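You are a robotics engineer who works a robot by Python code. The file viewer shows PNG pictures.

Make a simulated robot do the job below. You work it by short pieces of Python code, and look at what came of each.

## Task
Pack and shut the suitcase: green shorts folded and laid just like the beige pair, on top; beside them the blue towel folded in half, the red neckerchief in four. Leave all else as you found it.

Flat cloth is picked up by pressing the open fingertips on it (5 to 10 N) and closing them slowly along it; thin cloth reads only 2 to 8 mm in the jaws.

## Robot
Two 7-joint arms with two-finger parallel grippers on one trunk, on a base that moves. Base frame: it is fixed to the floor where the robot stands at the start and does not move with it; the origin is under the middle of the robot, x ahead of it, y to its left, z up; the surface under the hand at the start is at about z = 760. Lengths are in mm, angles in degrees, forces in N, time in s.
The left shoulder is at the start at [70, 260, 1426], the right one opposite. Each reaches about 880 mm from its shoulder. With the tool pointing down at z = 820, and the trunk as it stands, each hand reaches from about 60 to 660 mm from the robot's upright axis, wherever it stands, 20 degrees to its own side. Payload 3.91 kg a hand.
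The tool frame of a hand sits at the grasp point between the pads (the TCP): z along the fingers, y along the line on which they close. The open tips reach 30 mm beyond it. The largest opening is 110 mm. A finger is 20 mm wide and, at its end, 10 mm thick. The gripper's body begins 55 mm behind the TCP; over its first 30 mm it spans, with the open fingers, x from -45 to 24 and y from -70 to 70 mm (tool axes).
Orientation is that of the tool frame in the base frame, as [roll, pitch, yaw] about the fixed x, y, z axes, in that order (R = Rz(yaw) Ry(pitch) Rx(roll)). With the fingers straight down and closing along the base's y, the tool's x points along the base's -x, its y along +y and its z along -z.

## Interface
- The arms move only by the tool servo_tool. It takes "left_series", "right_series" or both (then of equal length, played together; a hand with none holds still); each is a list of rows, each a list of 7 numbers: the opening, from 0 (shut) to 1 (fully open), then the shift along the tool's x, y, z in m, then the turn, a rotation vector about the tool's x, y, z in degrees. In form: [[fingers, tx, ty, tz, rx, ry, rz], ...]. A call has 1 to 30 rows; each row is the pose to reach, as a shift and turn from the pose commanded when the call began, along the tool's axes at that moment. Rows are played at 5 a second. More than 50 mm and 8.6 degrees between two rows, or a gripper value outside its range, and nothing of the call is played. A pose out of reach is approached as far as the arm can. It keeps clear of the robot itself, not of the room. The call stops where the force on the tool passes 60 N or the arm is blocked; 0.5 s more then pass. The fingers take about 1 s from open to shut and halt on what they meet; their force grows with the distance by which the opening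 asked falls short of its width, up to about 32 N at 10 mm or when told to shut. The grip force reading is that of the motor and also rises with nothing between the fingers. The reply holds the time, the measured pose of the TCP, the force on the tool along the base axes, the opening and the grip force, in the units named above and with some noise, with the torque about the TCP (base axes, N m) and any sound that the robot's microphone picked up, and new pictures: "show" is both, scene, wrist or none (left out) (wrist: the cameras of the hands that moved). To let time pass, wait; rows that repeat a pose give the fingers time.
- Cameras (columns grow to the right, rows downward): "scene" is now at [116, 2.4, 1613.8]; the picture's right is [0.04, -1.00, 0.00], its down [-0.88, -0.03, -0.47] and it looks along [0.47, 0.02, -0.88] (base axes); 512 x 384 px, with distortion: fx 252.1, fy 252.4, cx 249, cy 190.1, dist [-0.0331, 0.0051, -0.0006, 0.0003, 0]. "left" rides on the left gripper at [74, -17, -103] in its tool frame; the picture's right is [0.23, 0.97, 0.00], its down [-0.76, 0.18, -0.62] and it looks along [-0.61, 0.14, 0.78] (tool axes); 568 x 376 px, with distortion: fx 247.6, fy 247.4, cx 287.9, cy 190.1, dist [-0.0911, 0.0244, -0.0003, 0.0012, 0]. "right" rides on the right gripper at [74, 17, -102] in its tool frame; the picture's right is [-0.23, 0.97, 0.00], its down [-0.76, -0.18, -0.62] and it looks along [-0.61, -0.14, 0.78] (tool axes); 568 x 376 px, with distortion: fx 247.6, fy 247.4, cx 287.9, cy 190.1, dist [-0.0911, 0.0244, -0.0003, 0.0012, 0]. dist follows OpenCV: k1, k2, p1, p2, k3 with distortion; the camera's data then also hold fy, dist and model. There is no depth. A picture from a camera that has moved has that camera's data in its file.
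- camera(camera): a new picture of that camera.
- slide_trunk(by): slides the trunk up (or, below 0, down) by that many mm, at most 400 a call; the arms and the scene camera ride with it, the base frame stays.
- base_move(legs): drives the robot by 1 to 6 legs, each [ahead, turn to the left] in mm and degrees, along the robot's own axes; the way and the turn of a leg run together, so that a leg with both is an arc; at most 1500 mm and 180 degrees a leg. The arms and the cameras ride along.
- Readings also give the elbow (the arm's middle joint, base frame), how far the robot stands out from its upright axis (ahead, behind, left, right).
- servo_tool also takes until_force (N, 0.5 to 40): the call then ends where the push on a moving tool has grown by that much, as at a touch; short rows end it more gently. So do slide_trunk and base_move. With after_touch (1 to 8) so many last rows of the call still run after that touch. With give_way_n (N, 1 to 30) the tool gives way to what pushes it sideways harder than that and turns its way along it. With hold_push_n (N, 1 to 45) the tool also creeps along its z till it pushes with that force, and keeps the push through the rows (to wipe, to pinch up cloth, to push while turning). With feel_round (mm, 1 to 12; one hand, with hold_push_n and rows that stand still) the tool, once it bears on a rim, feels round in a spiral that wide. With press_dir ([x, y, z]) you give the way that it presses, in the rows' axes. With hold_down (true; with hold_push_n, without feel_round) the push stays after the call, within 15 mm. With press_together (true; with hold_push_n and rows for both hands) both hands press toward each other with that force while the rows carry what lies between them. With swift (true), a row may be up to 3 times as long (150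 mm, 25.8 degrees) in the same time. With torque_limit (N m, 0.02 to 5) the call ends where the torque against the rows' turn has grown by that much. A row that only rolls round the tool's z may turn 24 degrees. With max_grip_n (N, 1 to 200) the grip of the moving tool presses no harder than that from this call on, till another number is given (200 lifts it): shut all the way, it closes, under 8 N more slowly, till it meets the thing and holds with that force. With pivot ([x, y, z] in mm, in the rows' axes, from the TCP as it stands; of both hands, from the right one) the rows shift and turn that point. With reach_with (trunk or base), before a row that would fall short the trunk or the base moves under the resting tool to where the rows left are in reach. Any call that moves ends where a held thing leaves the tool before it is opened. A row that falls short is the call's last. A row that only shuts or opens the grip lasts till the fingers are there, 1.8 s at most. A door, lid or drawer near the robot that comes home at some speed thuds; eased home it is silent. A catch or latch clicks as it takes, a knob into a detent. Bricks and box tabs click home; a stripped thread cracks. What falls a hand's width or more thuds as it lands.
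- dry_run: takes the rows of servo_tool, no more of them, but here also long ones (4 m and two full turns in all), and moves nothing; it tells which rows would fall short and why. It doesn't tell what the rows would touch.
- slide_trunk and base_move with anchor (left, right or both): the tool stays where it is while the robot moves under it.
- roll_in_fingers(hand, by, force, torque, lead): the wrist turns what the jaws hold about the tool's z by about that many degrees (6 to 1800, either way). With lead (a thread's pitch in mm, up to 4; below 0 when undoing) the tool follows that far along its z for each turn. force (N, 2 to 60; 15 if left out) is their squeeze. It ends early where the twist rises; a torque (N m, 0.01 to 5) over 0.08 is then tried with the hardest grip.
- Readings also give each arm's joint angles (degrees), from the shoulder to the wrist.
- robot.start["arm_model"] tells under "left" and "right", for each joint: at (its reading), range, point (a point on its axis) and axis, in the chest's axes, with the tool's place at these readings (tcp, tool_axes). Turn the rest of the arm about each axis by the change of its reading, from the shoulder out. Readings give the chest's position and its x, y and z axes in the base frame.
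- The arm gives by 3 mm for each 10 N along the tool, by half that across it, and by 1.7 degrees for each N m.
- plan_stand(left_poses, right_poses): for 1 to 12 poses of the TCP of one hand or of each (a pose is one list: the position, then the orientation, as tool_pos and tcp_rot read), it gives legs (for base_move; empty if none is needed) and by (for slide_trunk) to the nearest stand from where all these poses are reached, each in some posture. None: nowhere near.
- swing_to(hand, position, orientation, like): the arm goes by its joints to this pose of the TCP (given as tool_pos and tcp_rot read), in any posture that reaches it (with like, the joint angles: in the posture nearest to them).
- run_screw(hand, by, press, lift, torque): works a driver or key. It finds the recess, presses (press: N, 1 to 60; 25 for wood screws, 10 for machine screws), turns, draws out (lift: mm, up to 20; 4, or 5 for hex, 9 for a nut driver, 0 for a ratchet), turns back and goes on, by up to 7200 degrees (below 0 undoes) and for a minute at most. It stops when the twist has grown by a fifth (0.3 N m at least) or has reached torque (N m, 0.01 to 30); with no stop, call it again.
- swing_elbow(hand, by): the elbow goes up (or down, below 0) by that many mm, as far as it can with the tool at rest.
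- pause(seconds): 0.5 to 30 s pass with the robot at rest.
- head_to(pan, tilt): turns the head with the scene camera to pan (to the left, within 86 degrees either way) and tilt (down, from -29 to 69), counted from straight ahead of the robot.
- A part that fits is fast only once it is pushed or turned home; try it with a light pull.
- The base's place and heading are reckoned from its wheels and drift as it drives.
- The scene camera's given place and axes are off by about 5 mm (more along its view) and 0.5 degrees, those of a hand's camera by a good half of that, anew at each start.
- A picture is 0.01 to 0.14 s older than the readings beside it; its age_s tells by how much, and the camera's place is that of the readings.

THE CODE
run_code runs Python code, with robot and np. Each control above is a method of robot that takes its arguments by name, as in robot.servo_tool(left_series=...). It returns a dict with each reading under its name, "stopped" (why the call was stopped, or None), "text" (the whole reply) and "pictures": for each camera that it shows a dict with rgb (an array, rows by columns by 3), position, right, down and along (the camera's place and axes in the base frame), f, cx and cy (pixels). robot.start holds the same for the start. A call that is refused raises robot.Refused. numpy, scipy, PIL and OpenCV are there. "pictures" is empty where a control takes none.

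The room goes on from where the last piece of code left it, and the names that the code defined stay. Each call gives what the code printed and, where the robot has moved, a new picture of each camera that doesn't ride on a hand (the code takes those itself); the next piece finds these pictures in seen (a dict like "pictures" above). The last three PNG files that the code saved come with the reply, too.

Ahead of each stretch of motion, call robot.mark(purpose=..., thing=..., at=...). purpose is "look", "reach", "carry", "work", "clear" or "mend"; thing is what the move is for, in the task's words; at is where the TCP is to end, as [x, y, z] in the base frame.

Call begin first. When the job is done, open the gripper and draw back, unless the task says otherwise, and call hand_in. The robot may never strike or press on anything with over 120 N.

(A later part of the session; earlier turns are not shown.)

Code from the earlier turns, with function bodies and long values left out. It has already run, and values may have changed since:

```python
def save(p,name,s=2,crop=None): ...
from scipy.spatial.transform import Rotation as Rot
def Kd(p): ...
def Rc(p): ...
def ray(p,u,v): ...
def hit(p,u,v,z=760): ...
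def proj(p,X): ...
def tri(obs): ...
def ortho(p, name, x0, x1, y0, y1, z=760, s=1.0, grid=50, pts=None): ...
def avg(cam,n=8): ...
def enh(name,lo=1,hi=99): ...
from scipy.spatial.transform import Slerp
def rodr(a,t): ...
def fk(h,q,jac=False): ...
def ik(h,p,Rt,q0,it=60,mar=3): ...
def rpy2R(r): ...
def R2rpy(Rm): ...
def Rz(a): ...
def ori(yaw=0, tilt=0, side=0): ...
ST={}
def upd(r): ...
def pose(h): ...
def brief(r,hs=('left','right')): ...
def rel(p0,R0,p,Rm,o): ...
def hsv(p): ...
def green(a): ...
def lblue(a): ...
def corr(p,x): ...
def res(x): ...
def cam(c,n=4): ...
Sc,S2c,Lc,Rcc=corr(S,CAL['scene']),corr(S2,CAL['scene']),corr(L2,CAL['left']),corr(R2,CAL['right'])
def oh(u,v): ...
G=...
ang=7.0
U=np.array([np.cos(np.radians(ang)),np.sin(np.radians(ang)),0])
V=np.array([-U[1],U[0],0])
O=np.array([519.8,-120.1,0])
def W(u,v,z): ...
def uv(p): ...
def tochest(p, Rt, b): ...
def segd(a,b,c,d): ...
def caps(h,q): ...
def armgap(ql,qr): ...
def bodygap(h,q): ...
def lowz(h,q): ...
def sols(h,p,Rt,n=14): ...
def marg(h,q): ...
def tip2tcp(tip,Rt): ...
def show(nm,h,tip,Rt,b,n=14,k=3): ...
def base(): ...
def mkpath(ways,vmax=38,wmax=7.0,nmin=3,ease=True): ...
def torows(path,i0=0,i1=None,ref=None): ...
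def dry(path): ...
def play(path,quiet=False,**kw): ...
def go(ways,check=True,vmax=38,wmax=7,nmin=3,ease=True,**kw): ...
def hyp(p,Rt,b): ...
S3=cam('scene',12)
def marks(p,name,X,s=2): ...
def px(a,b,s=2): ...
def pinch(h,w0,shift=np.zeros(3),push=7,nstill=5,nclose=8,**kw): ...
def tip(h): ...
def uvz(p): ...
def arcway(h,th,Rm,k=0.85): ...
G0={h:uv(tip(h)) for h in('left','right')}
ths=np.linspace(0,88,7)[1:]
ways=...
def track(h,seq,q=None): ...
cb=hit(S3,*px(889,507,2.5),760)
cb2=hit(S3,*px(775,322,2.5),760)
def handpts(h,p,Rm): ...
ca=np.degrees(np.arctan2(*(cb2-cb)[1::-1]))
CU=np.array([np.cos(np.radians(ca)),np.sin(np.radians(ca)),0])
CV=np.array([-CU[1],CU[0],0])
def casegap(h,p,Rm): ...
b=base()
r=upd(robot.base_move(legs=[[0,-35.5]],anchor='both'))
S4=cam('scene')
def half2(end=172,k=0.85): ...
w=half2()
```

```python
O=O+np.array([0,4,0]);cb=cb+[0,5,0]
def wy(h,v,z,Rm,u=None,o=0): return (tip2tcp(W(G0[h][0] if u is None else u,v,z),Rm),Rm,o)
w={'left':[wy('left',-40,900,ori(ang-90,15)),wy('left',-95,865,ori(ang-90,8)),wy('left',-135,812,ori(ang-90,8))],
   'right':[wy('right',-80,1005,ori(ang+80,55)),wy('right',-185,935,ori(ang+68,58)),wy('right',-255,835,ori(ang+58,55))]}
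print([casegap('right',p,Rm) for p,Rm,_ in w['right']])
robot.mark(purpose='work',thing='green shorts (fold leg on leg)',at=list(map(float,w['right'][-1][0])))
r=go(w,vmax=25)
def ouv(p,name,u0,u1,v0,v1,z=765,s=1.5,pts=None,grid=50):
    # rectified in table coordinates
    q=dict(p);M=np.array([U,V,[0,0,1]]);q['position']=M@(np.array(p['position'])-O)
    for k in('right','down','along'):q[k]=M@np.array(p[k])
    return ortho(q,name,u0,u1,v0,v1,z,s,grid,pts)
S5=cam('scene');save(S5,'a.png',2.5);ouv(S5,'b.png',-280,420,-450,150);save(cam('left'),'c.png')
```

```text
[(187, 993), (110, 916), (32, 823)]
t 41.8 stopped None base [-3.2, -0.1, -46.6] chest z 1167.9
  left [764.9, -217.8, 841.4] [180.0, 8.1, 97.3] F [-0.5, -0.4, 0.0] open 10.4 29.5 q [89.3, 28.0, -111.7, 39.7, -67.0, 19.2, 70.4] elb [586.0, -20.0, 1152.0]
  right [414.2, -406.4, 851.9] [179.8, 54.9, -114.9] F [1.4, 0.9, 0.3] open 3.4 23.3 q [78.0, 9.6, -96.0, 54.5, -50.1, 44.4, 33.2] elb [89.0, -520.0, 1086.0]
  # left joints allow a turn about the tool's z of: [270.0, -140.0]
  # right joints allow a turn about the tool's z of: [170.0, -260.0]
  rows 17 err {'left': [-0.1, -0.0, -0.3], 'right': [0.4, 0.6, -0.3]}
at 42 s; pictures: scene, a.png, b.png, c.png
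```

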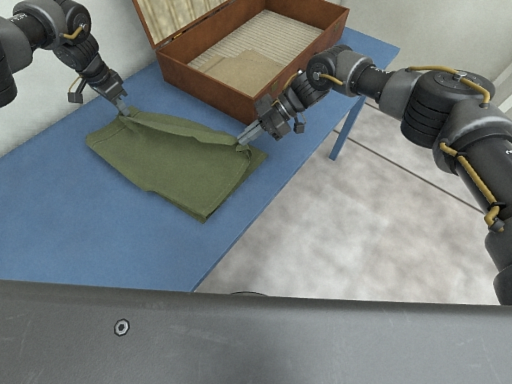

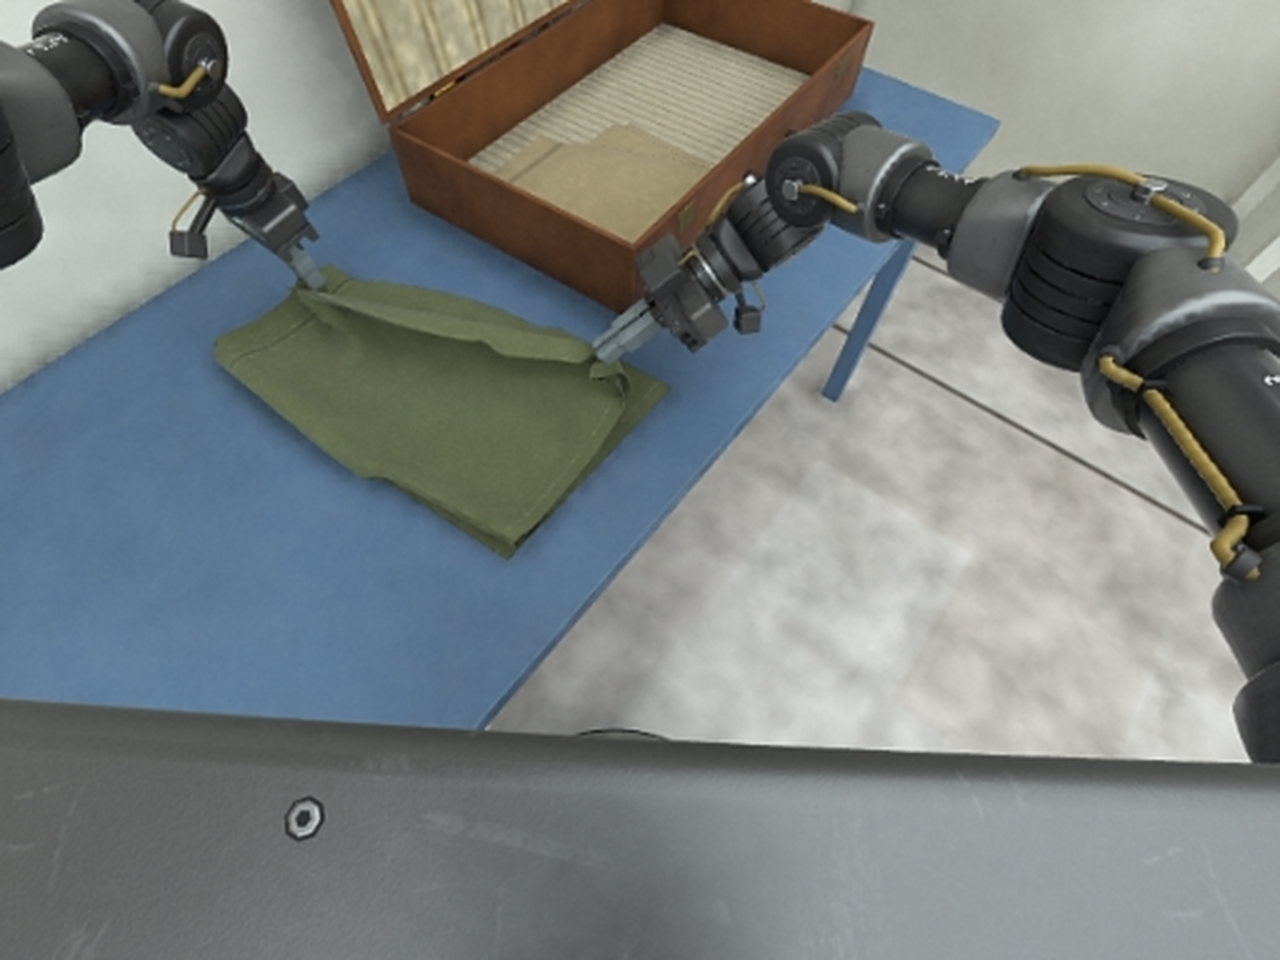

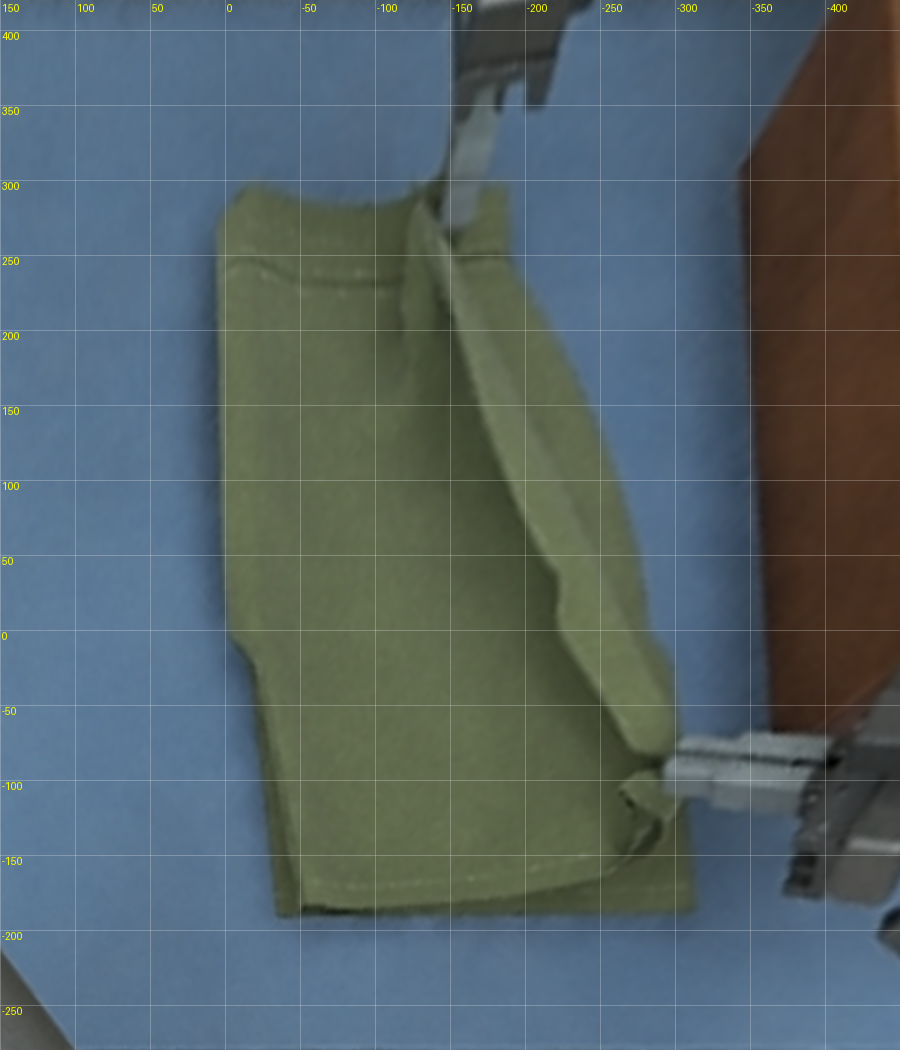

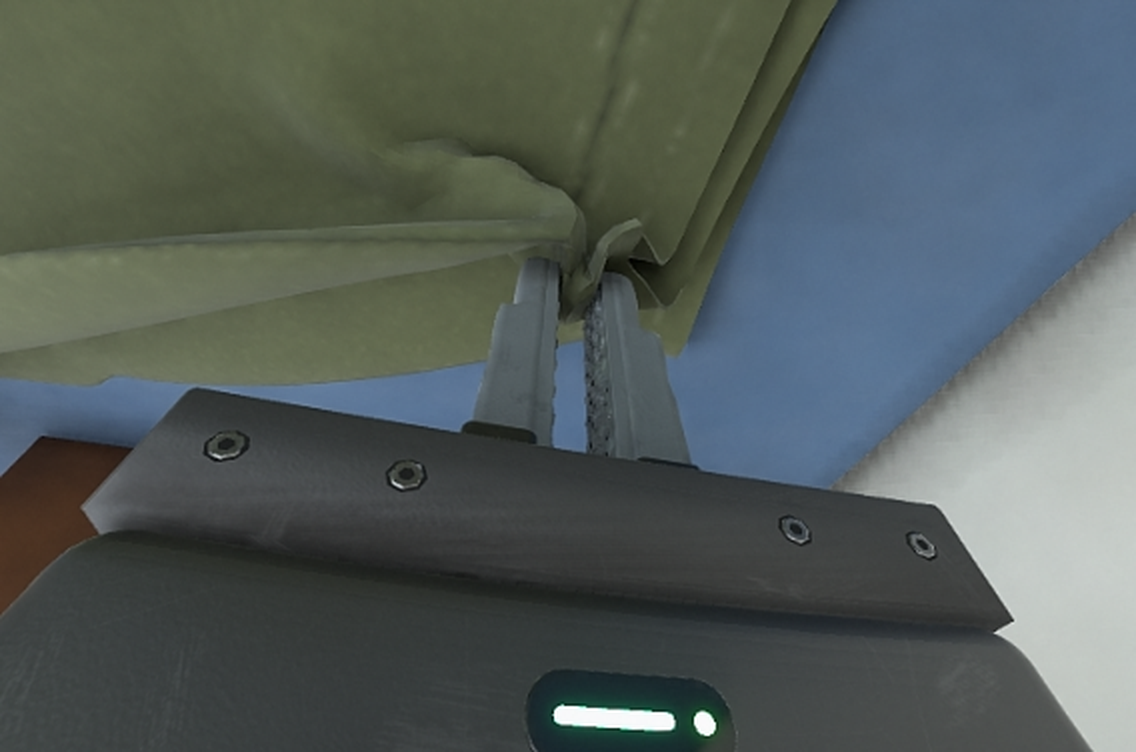

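```python
pl,Rl=pose('left');pr,Rr=pose('right')
robot.mark(purpose='clear',thing='green shorts',at=list(map(float,pr-Rr[:,2]*70+[0,0,70])))
pa={'left':[(pl+[0,0,-3],Rl,20),(pl+[0,0,-6],Rl,40),(pl+[0,0,-6],Rl,45)],'right':[(pr+[0,0,-5],Rr,20),(pr+[0,0,-10],Rr,40),(pr+[0,0,-10],Rr,45)]}
p2=mkpath({'left':[(pl+[0,0,50]-V*8-U*5,Rl,45),(pl+[0,0,120]-V*10-U*20,Rl,45)],'right':[(pr-Rr[:,2]*45+[0,0,10],Rr,45),(pr-Rr[:,2]*70+[0,0,70],Rr,45)]},vmax=25)
path={h:pa[h]+[(p,Rm,45) for p,Rm,_ in p2[h]] for h in pa}
t=dry(path);print(t)
if 'every row' in t: r=play(path)
S5=cam('scene');save(S5,'a.png',2.5);ouv(S5,'b.png',-280,420,-450,150);L5=cam('left',8);save(L5,'c.png')
```

```text
every row is in reach
t 44.9 stopped None base [-3.2, -0.1, -46.6] chest z 1167.8
  left [746.0, -230.0, 961.8] [-180.0, 8.0, 96.8] F [0.0, 0.1, 0.1] open 44.5 0.1 q [104.6, 28.9, -118.2, 51.3, -72.9, 24.9, 77.9] elb [584.0, -8.0, 1240.0]
  right [389.4, -459.8, 962.4] [179.7, 55.0, -115.4] F [0.9, -0.1, 0.3] open 44.9 0.1 q [88.4, 16.5, -93.3, 59.7, -57.9, 50.1, 35.3] elb [58.0, -553.0, 1156.0]
  # left joints allow a turn about the tool's z of: [270.0, -100.0]
  # right joints allow a turn about the tool's z of: [150.0, -260.0]
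  rows 10 err {'left': [-0.3, 0.2, 0.4], 'right': [-0.9, -1.4, 0.2]}
at 45 s; pictures: scene, a.png, b.png, c.png
```

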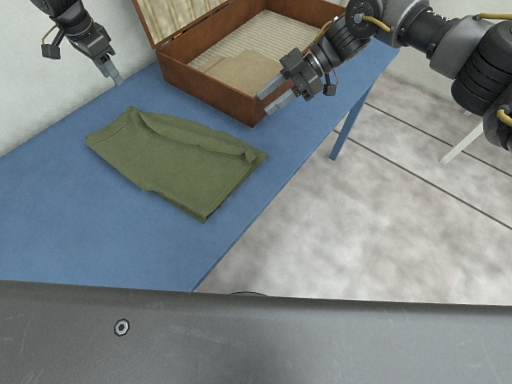

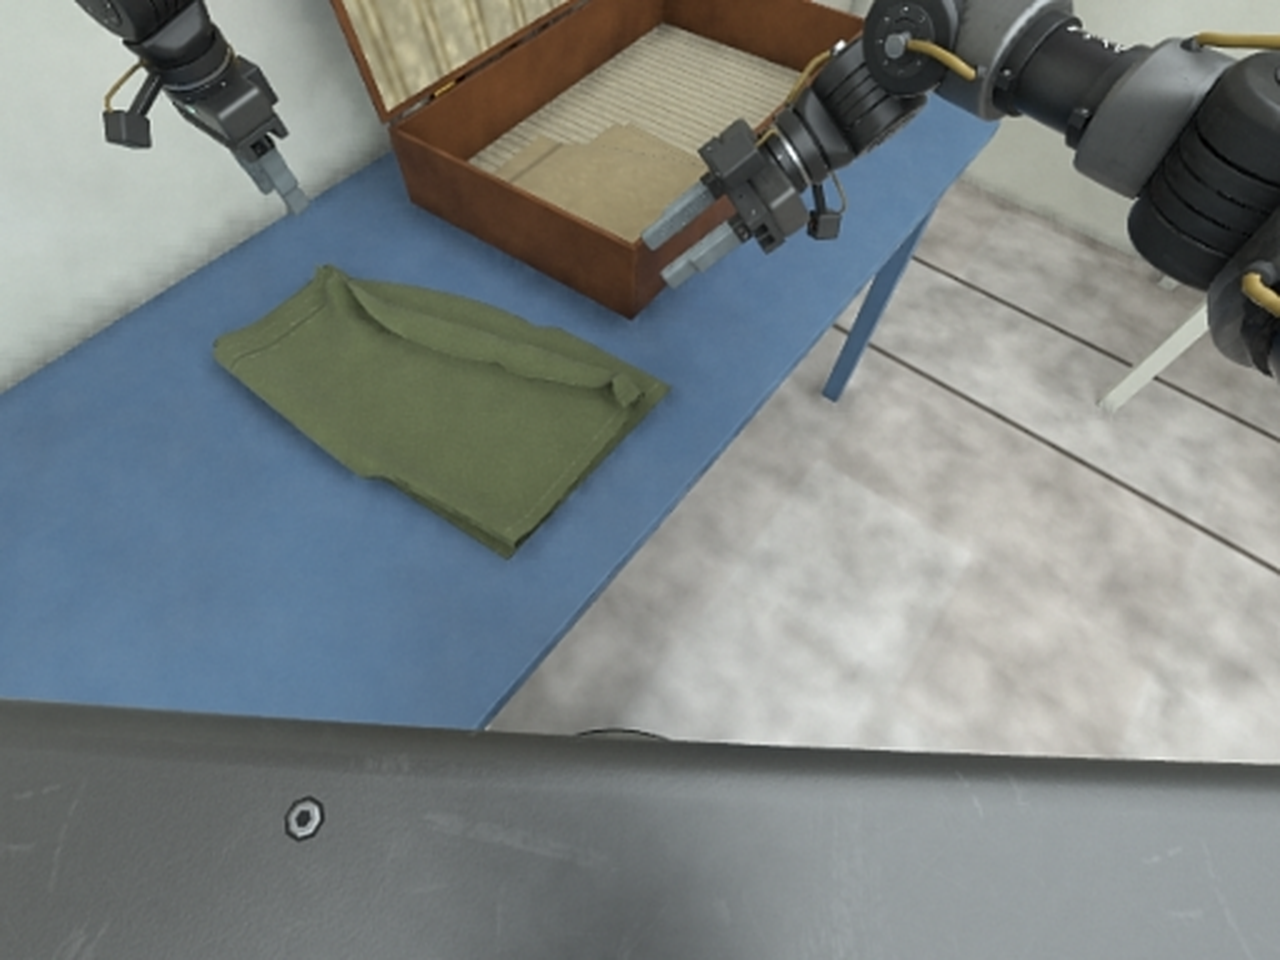

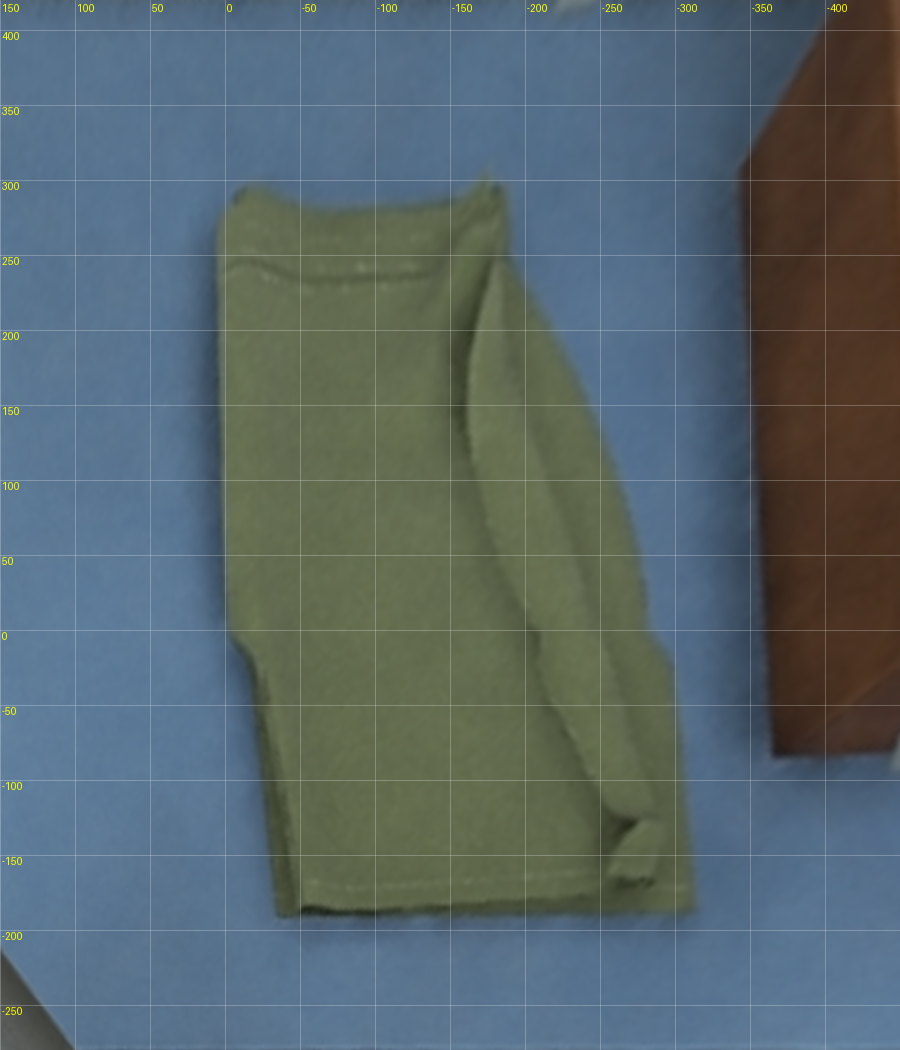

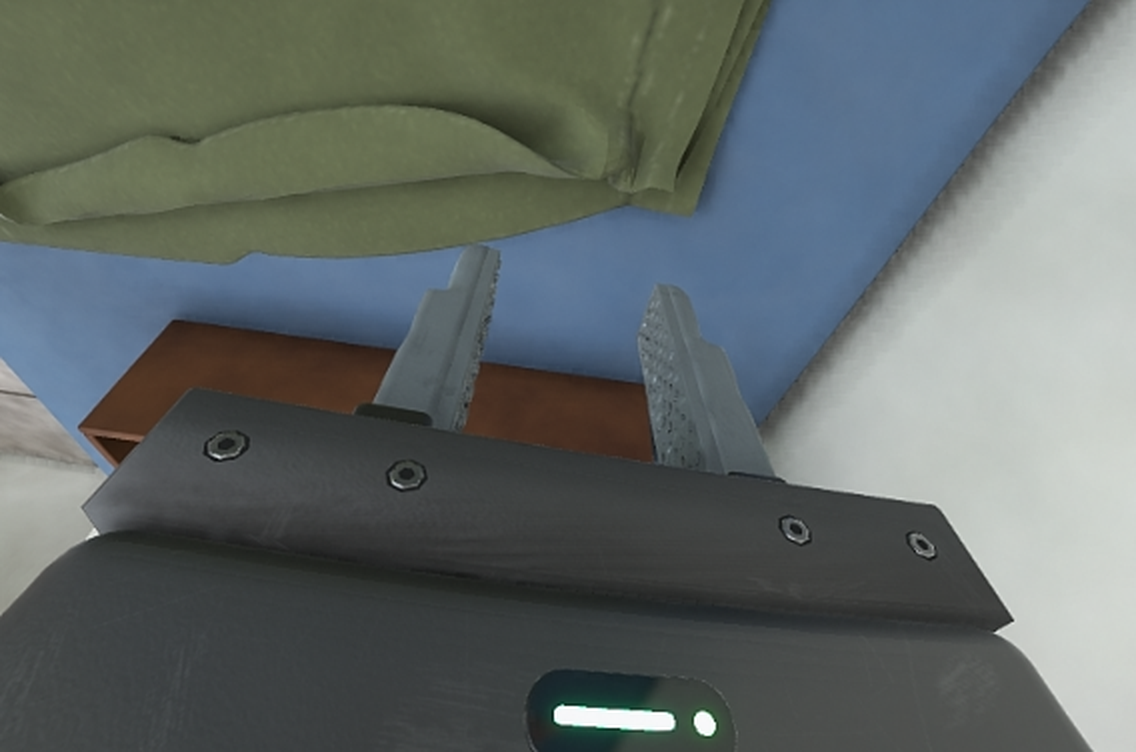

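```python
S5=cam('scene',10)
save(S5,'a.png',10,(110,90,280,190));save(L5,'b.png',3.5,(0,0,400,160));save(cam('right',6),'c.png',2)
def T(obs):
    X,e=tri(obs);print(uvz(X),np.round(e,1));return X
T([(S5,*px(497,362,2.5)),(L5,*px(187,140))])
T([(S5,*px(533,325,2.5)),(L5,*px(252,254))])
```

```text
[ -11.  -202.3  775.3] [1.9 1.9]
[   4.2 -280.6  765.7] [0.4 0.4]
at 45 s; pictures: a.png, b.png, c.png
```

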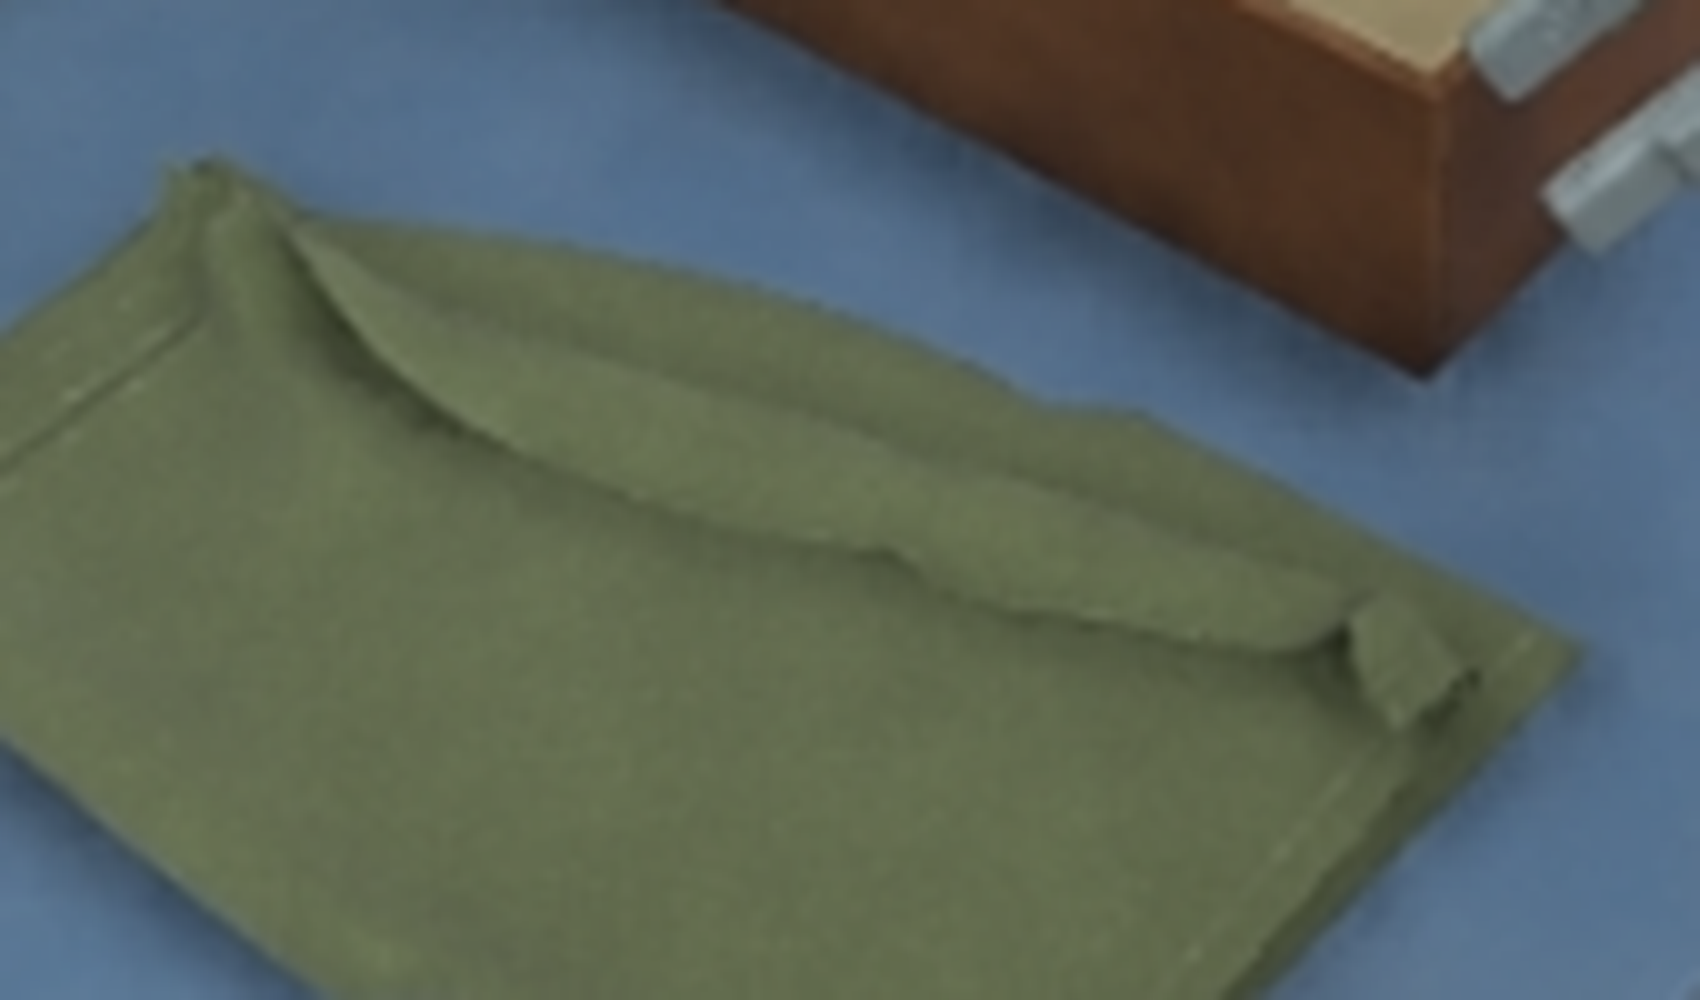

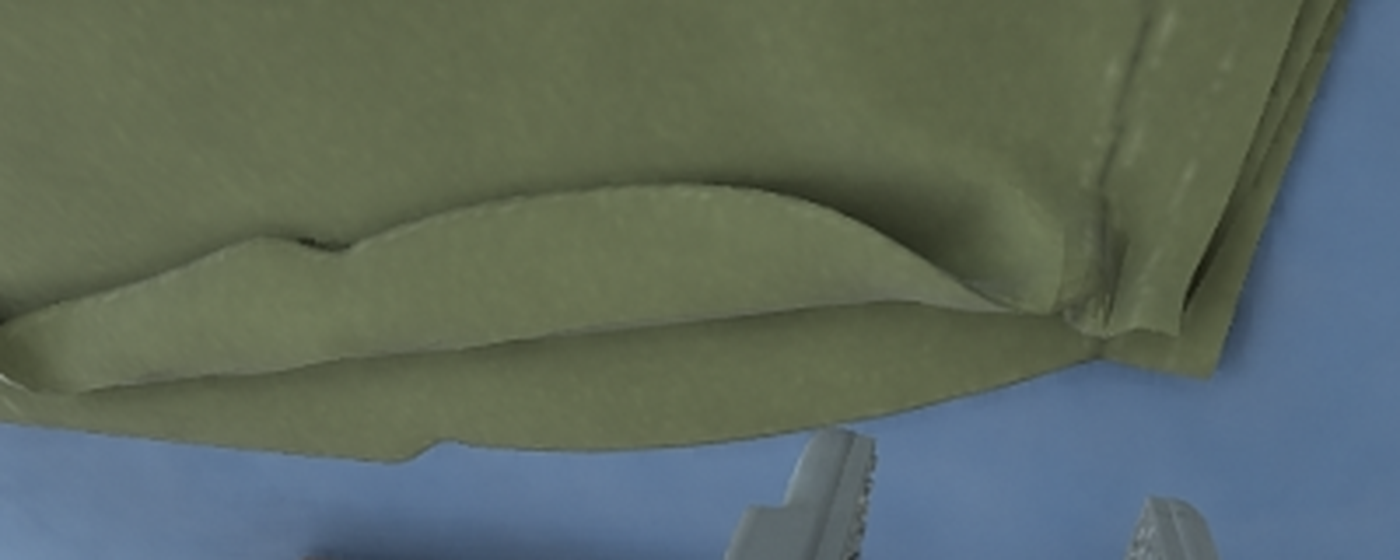

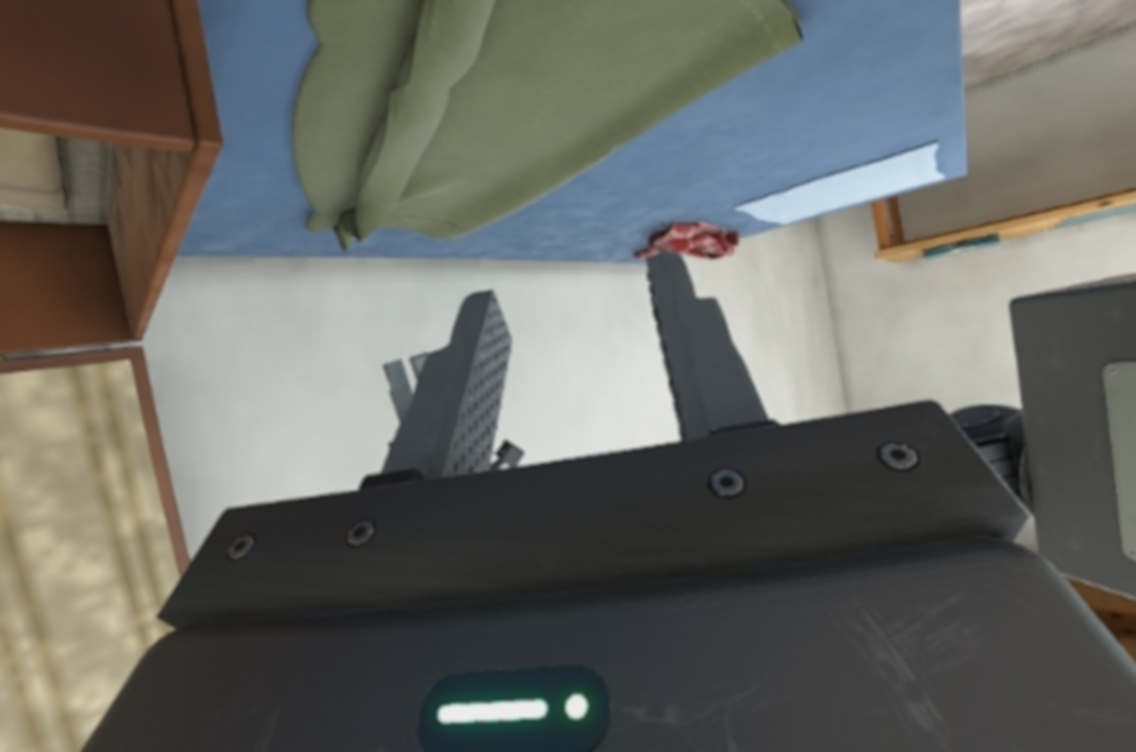

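```python
Rm=ori(ang-90,8)
def wt(u,v,z,Rm,o): return (tip2tcp(W(u,v,z),Rm),Rm,o)
w1={'left':[wt(130,-125,830,Rm,110),wt(108,-128,774,Rm,110)]}
w2=[wt(108,-150,773,Rm,110),wt(112,-215,773,Rm,110),wt(116,-255,775,Rm,110),wt(116,-272,800,Rm,110),wt(100,-262,850,Rm,110)]
print([casegap('left',p,Rm_) for p,Rm_,_ in w2]);print(dry(mkpath({'left':w1['left']+w2})))
robot.mark(purpose='mend',thing='green shorts (turned-back edge)',at=list(map(float,w2[2][0])))
r=go(w1,vmax=30)
save(cam('left'),'c.png')
if r and abs(r['left_ft_force'][2])<2:
    r=go({'left':w2},vmax=14)
S5=cam('scene');save(S5,'a.png',2.5);ouv(S5,'b.png',-280,420,-450,150)
```

```text
[(176, 854), (111, 854), (71, 856), (54, 881), (85, 931)]
every row is in reach
t 47.0 stopped None base [-3.2, -0.1, -46.6] chest z 1176.1
  left [642.1, -226.2, 803.8] [-180.0, 8.0, 97.3] F [-0.1, 0.1, 0.4] open 110.0 0.0 q [87.4, 35.6, -109.5, 78.4, -61.0, 0.9, 97.7] elb [602.0, 28.0, 1151.0]
  # left joints allow a turn about the tool's z of: [280.0, -80.0]
  rows 8 err {'left': [0.0, -0.4, 0.1]}
t 51.2 stopped None base [-3.2, -0.1, -46.6] chest z 1176.0
  left [651.0, -360.1, 880.0] [179.9, 8.1, 96.8] F [0.0, -0.3, 0.6] open 110.0 0.0 q [91.5, 10.7, -109.3, 38.3, -70.7, 16.6, 84.6] elb [527.0, -118.0, 1176.0]
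  # left joints allow a turn about the tool's z of: [280.0, -110.0]
  rows 19 err {'left': [0.5, -0.3, 0.3]}
at 51 s; pictures: scene, c.png, a.png, b.png
```

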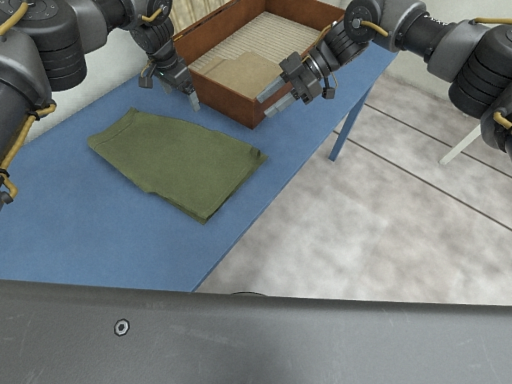

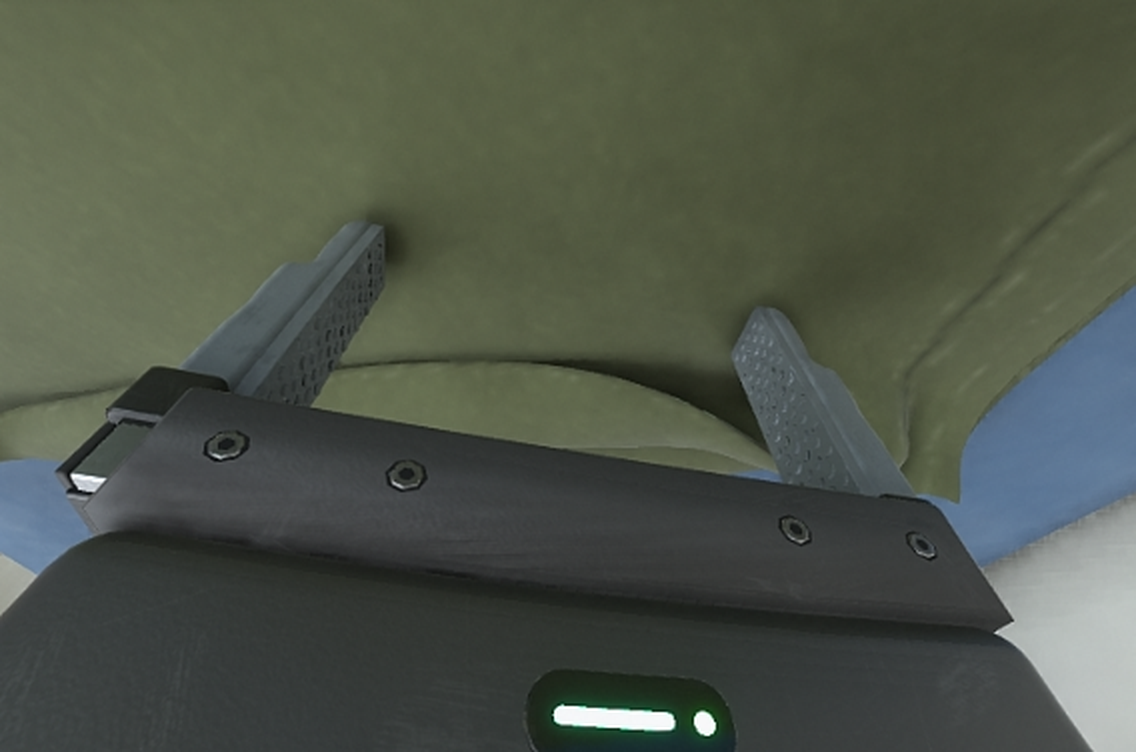

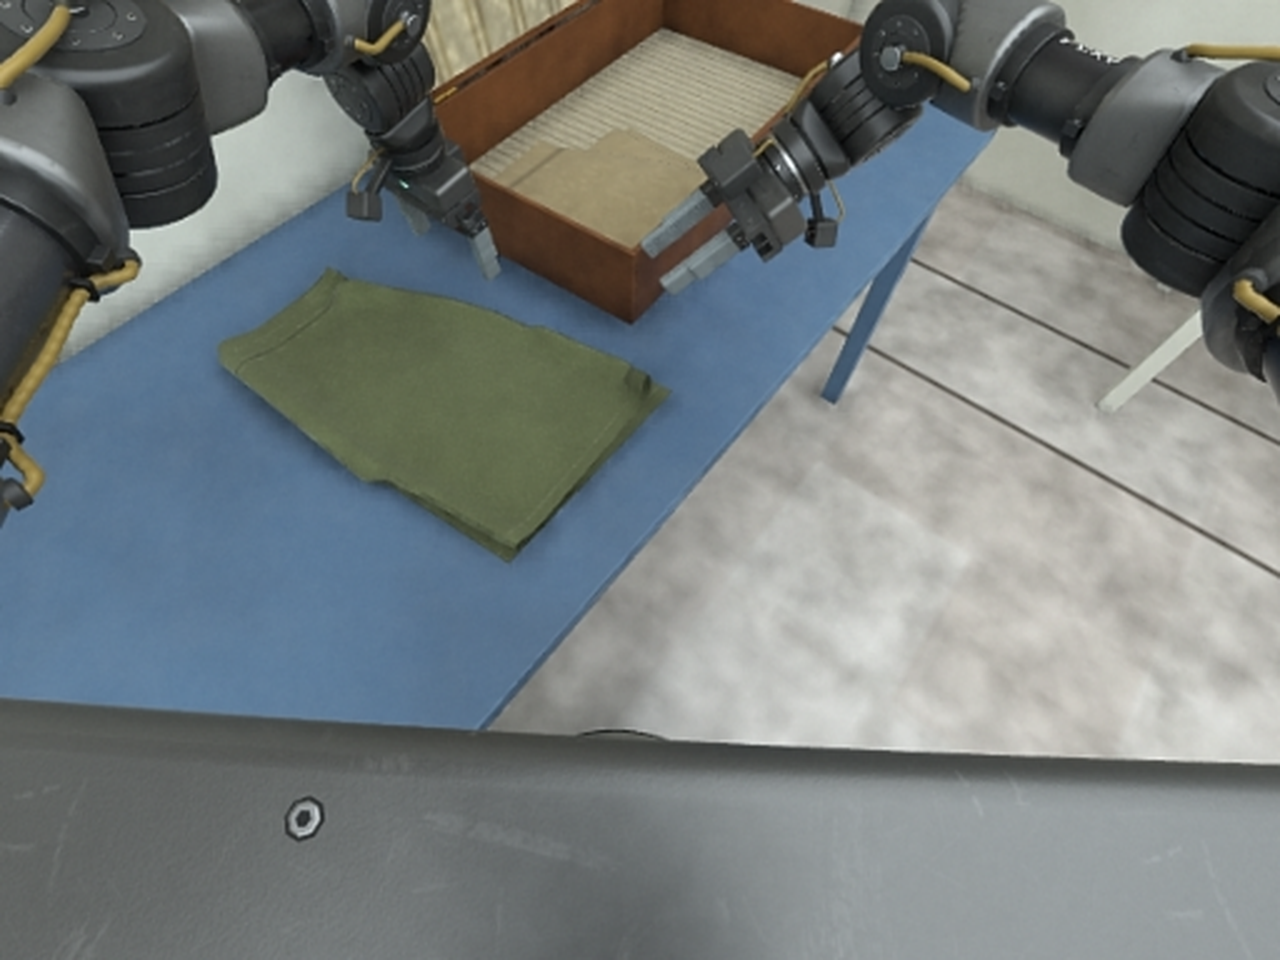

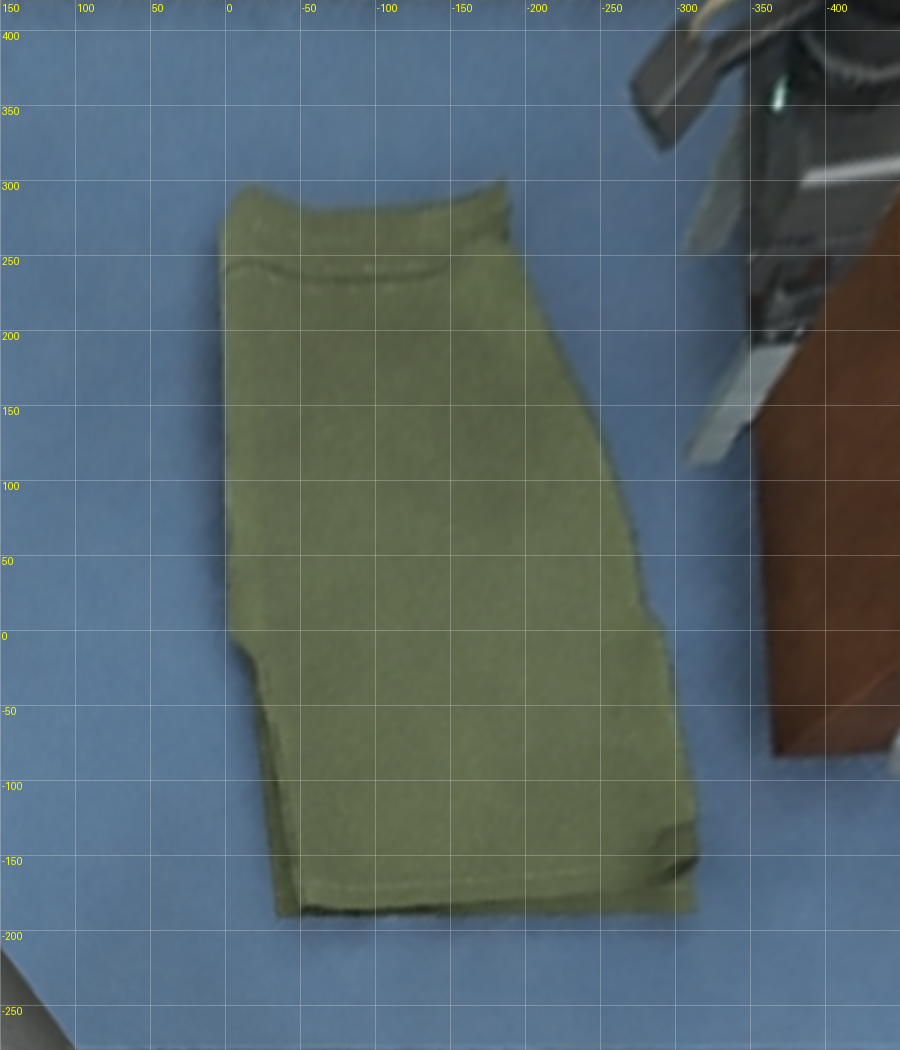

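```python
R6=cam('right',8);S6=cam('scene',8)
save(R6,'a.png',7,(0,40,130,190))
def T(obs,nm=''):
    X,e=tri(obs);print(nm,X.round(1),'case',cz_(X),np.round(e,1));return X
def cz_(X): d=X-cb;return np.array([d@CU,-d@CV,X[2]]).round(1)
T([(S6,*px(633,251,2.5)),(R6,*px(221,147))],'FL top')
for nm,p in (('FL top',(633,245)),('BL top',(388,128)),('FR top',(874,22))): print(nm,cz_(hit(S5 if 0 else S4,*px(*p,2.5),875)))
print('FR bottom',cz_(hit(S3,*px(1216,399,2.5),760)))
print('floor BR',[cz_(hit(S4,*px(665,24,2.5),z)) for z in(766,770,775)],[cz_(hit(S3,*px(1108,305,2.5),z)) for z in(770,)])
def ocase(p,name,a0,a1,b0,b1,z=775,s=1.8,pts=None,grid=50):
    q=dict(p);M=np.array([CU,CV,[0,0,1]]);q['position']=M@(np.array(p['position'])-[cb[0],cb[1],0])
    for k in('right','down','along'):q[k]=M@np.array(p[k])
    return ortho(q,name,a0,a1,-b1,-b0,z,s,grid,pts)
ocase(S6,'b.png',-30,450,-30,700,z=785);ocase(R6,'c.png',-30,450,-30,300,z=785)
```

```text
FL top [ 484.9 -493.9  874.4] case [  1.   -1.8 874.4] [1. 1.]
FL top [ 2.10e+00 -8.00e-01  8.75e+02]
BL top [389.9  -7.8 875. ]
FR top [8.000e-01 6.427e+02 8.750e+02]
FR bottom [ -4.4 666.2 760. ]
floor BR [array([384.4, 640.4, 766. ]), array([379.6, 632.9, 770. ]), array([373.6, 623.5, 775. ])] [array([233.5, 621.9, 770. ])]
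at 51 s; pictures: a.png, b.png, c.png
```

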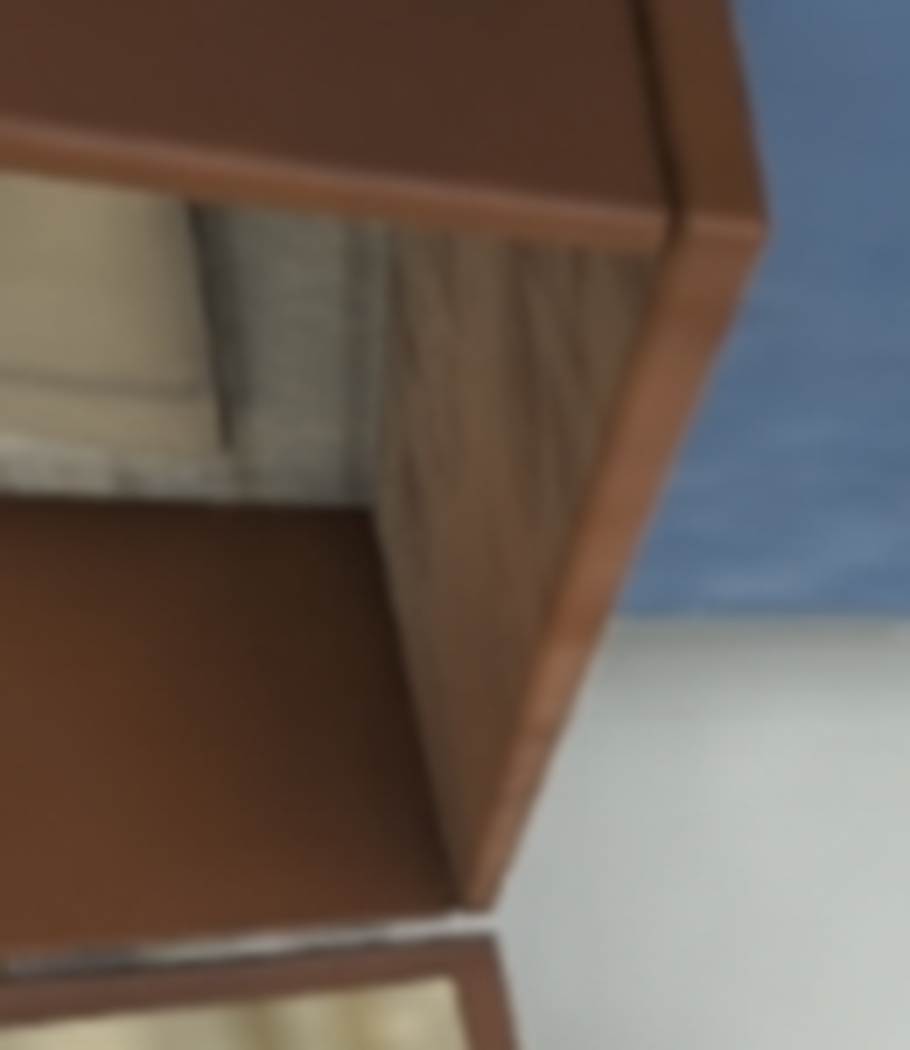

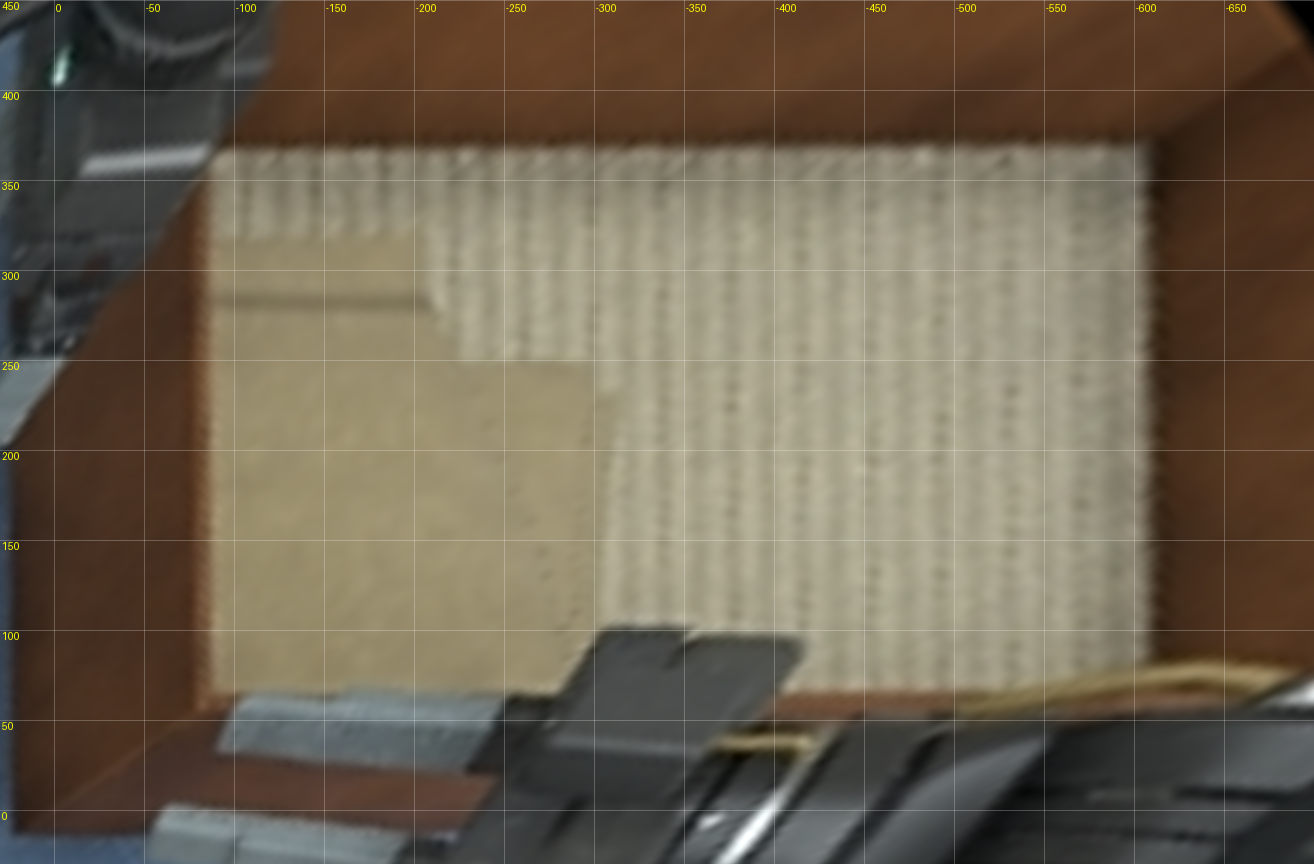

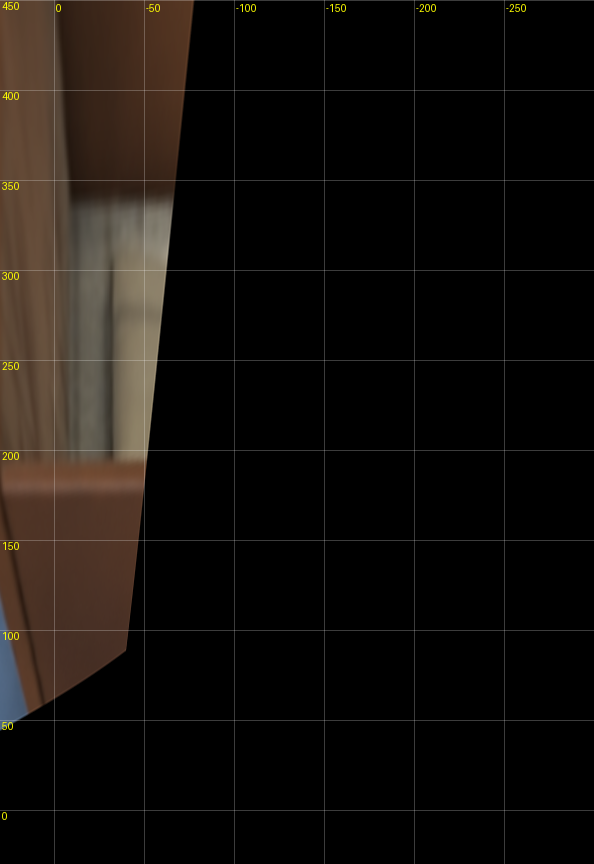

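```python
def CW(a,b_,z): return np.array([cb[0],cb[1],0])+a*CU-b_*CV+np.array([0,0,z])
def fw(yaw,t,Rm): return rodr(Rz(yaw)@[0,1,0],np.radians(-t))@Rm
def best(h,tp,Rm,b,n=6):
    s=sols(h,*tochest(tip2tcp(tp,Rm),Rm,b),n)
    s=[q for q in s if q[2]<-60]
    return round(max([min(marg(h,q),q[3]-8) for q in s],default=-99))
for u0,v0,psi,cz in ((-500,-370,7,1176),(-500,-370,15,1176),(-500,-420,15,1176),(-470,-400,7,1176),(-470,-400,15,1176),(-500,-400,25,1176),(-500,-400,0,1176)):
    x=W(u0,v0,0);b=(x[0],x[1],psi,cz)
    o=[best('left',W(22,-32,770),ori(ang-90),b),[best('right',W(22,-255,770),ori(ang+90,t),b) for t in(0,15)]]
    for a,z,t in((335,1035,25),(200,920,25),(85,800,22)):
        o.append((best('left',CW(a,57,z),fw(ca,t,ori(ca-90)),b),best('right',CW(a,280,z),fw(ca,t,ori(ca+90)),b)))
    print(u0,v0,psi,o)
```

```text
-500 -370 7 [22, [-99, 14], (-99, 14), (10, 18), (3, 19)]
-500 -370 15 [19, [11, 24], (-99, 11), (-99, 17), (3, 18)]
-500 -420 15 [7, [-99, 17], (-99, 4), (9, 6), (10, 15)]
-470 -400 7 [10, [-99, 11], (6, 23), (4, 24), (9, 16)]
-470 -400 15 [3, [8, 21], (-99, 4), (3, 3), (7, 5)]
-500 -400 25 [14, [19, 6], (-99, 6), (-99, 3), (-99, 11)]
-500 -400 0 [22, [-99, -99], (7, 16), (3, 25), (5, 23)]
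at 51 s; pictures: none, as the robot has not moved
```

```python
print('white leg',hit(S4,*px(1105,408,2.5),0),'blue leg',hit(S4,*px(830,400,2.5),0))
x=W(-490,-400,0);B2=(x[0],x[1],22,base()[3]);print(B2)
RLp=ori(ang-90);RRp=ori(ang+90,8)
pl=hyp(tip2tcp(W(22,-32,925),RLp),RLp,B2);pr=hyp(tip2tcp(W(22,-255,925),RRp),RRp,B2)
print(pl[0],pr[0])
p0,R0=pose('left');mid=Slerp([0,1],Rot.from_matrix([R0,pl[1]]))(.3).as_matrix()
p1,R1=pose('right');midr=Slerp([0,1],Rot.from_matrix([R1,pr[1]]))(.3).as_matrix()
w={'left':[(p0*.7+pl[0]*.3+[0,0,25],mid,100),(*pl,80)],'right':[(p1*.7+pr[0]*.3,midr,60),(*pr,80)]}
path=mkpath(w);print(dry(path),min(casegap('left',p,Rm)[0] for p,Rm,_ in path['left']),min(casegap('right',p,Rm)[0] for p,Rm,_ in path['right']))
```

```text
white leg [ -115.05287722 -1730.38673358     0.        ] blue leg [  421.42166055 -1199.28825588     0.        ]
(np.float64(82.20012305781117), np.float64(-572.834438925051), 22, 1176.0)
[ 564.03026986 -275.45036037  955.        ] [ 364.19593552 -383.50038187  954.70804206]
every row is in reach 90 99
at 51 s; pictures: scene
```

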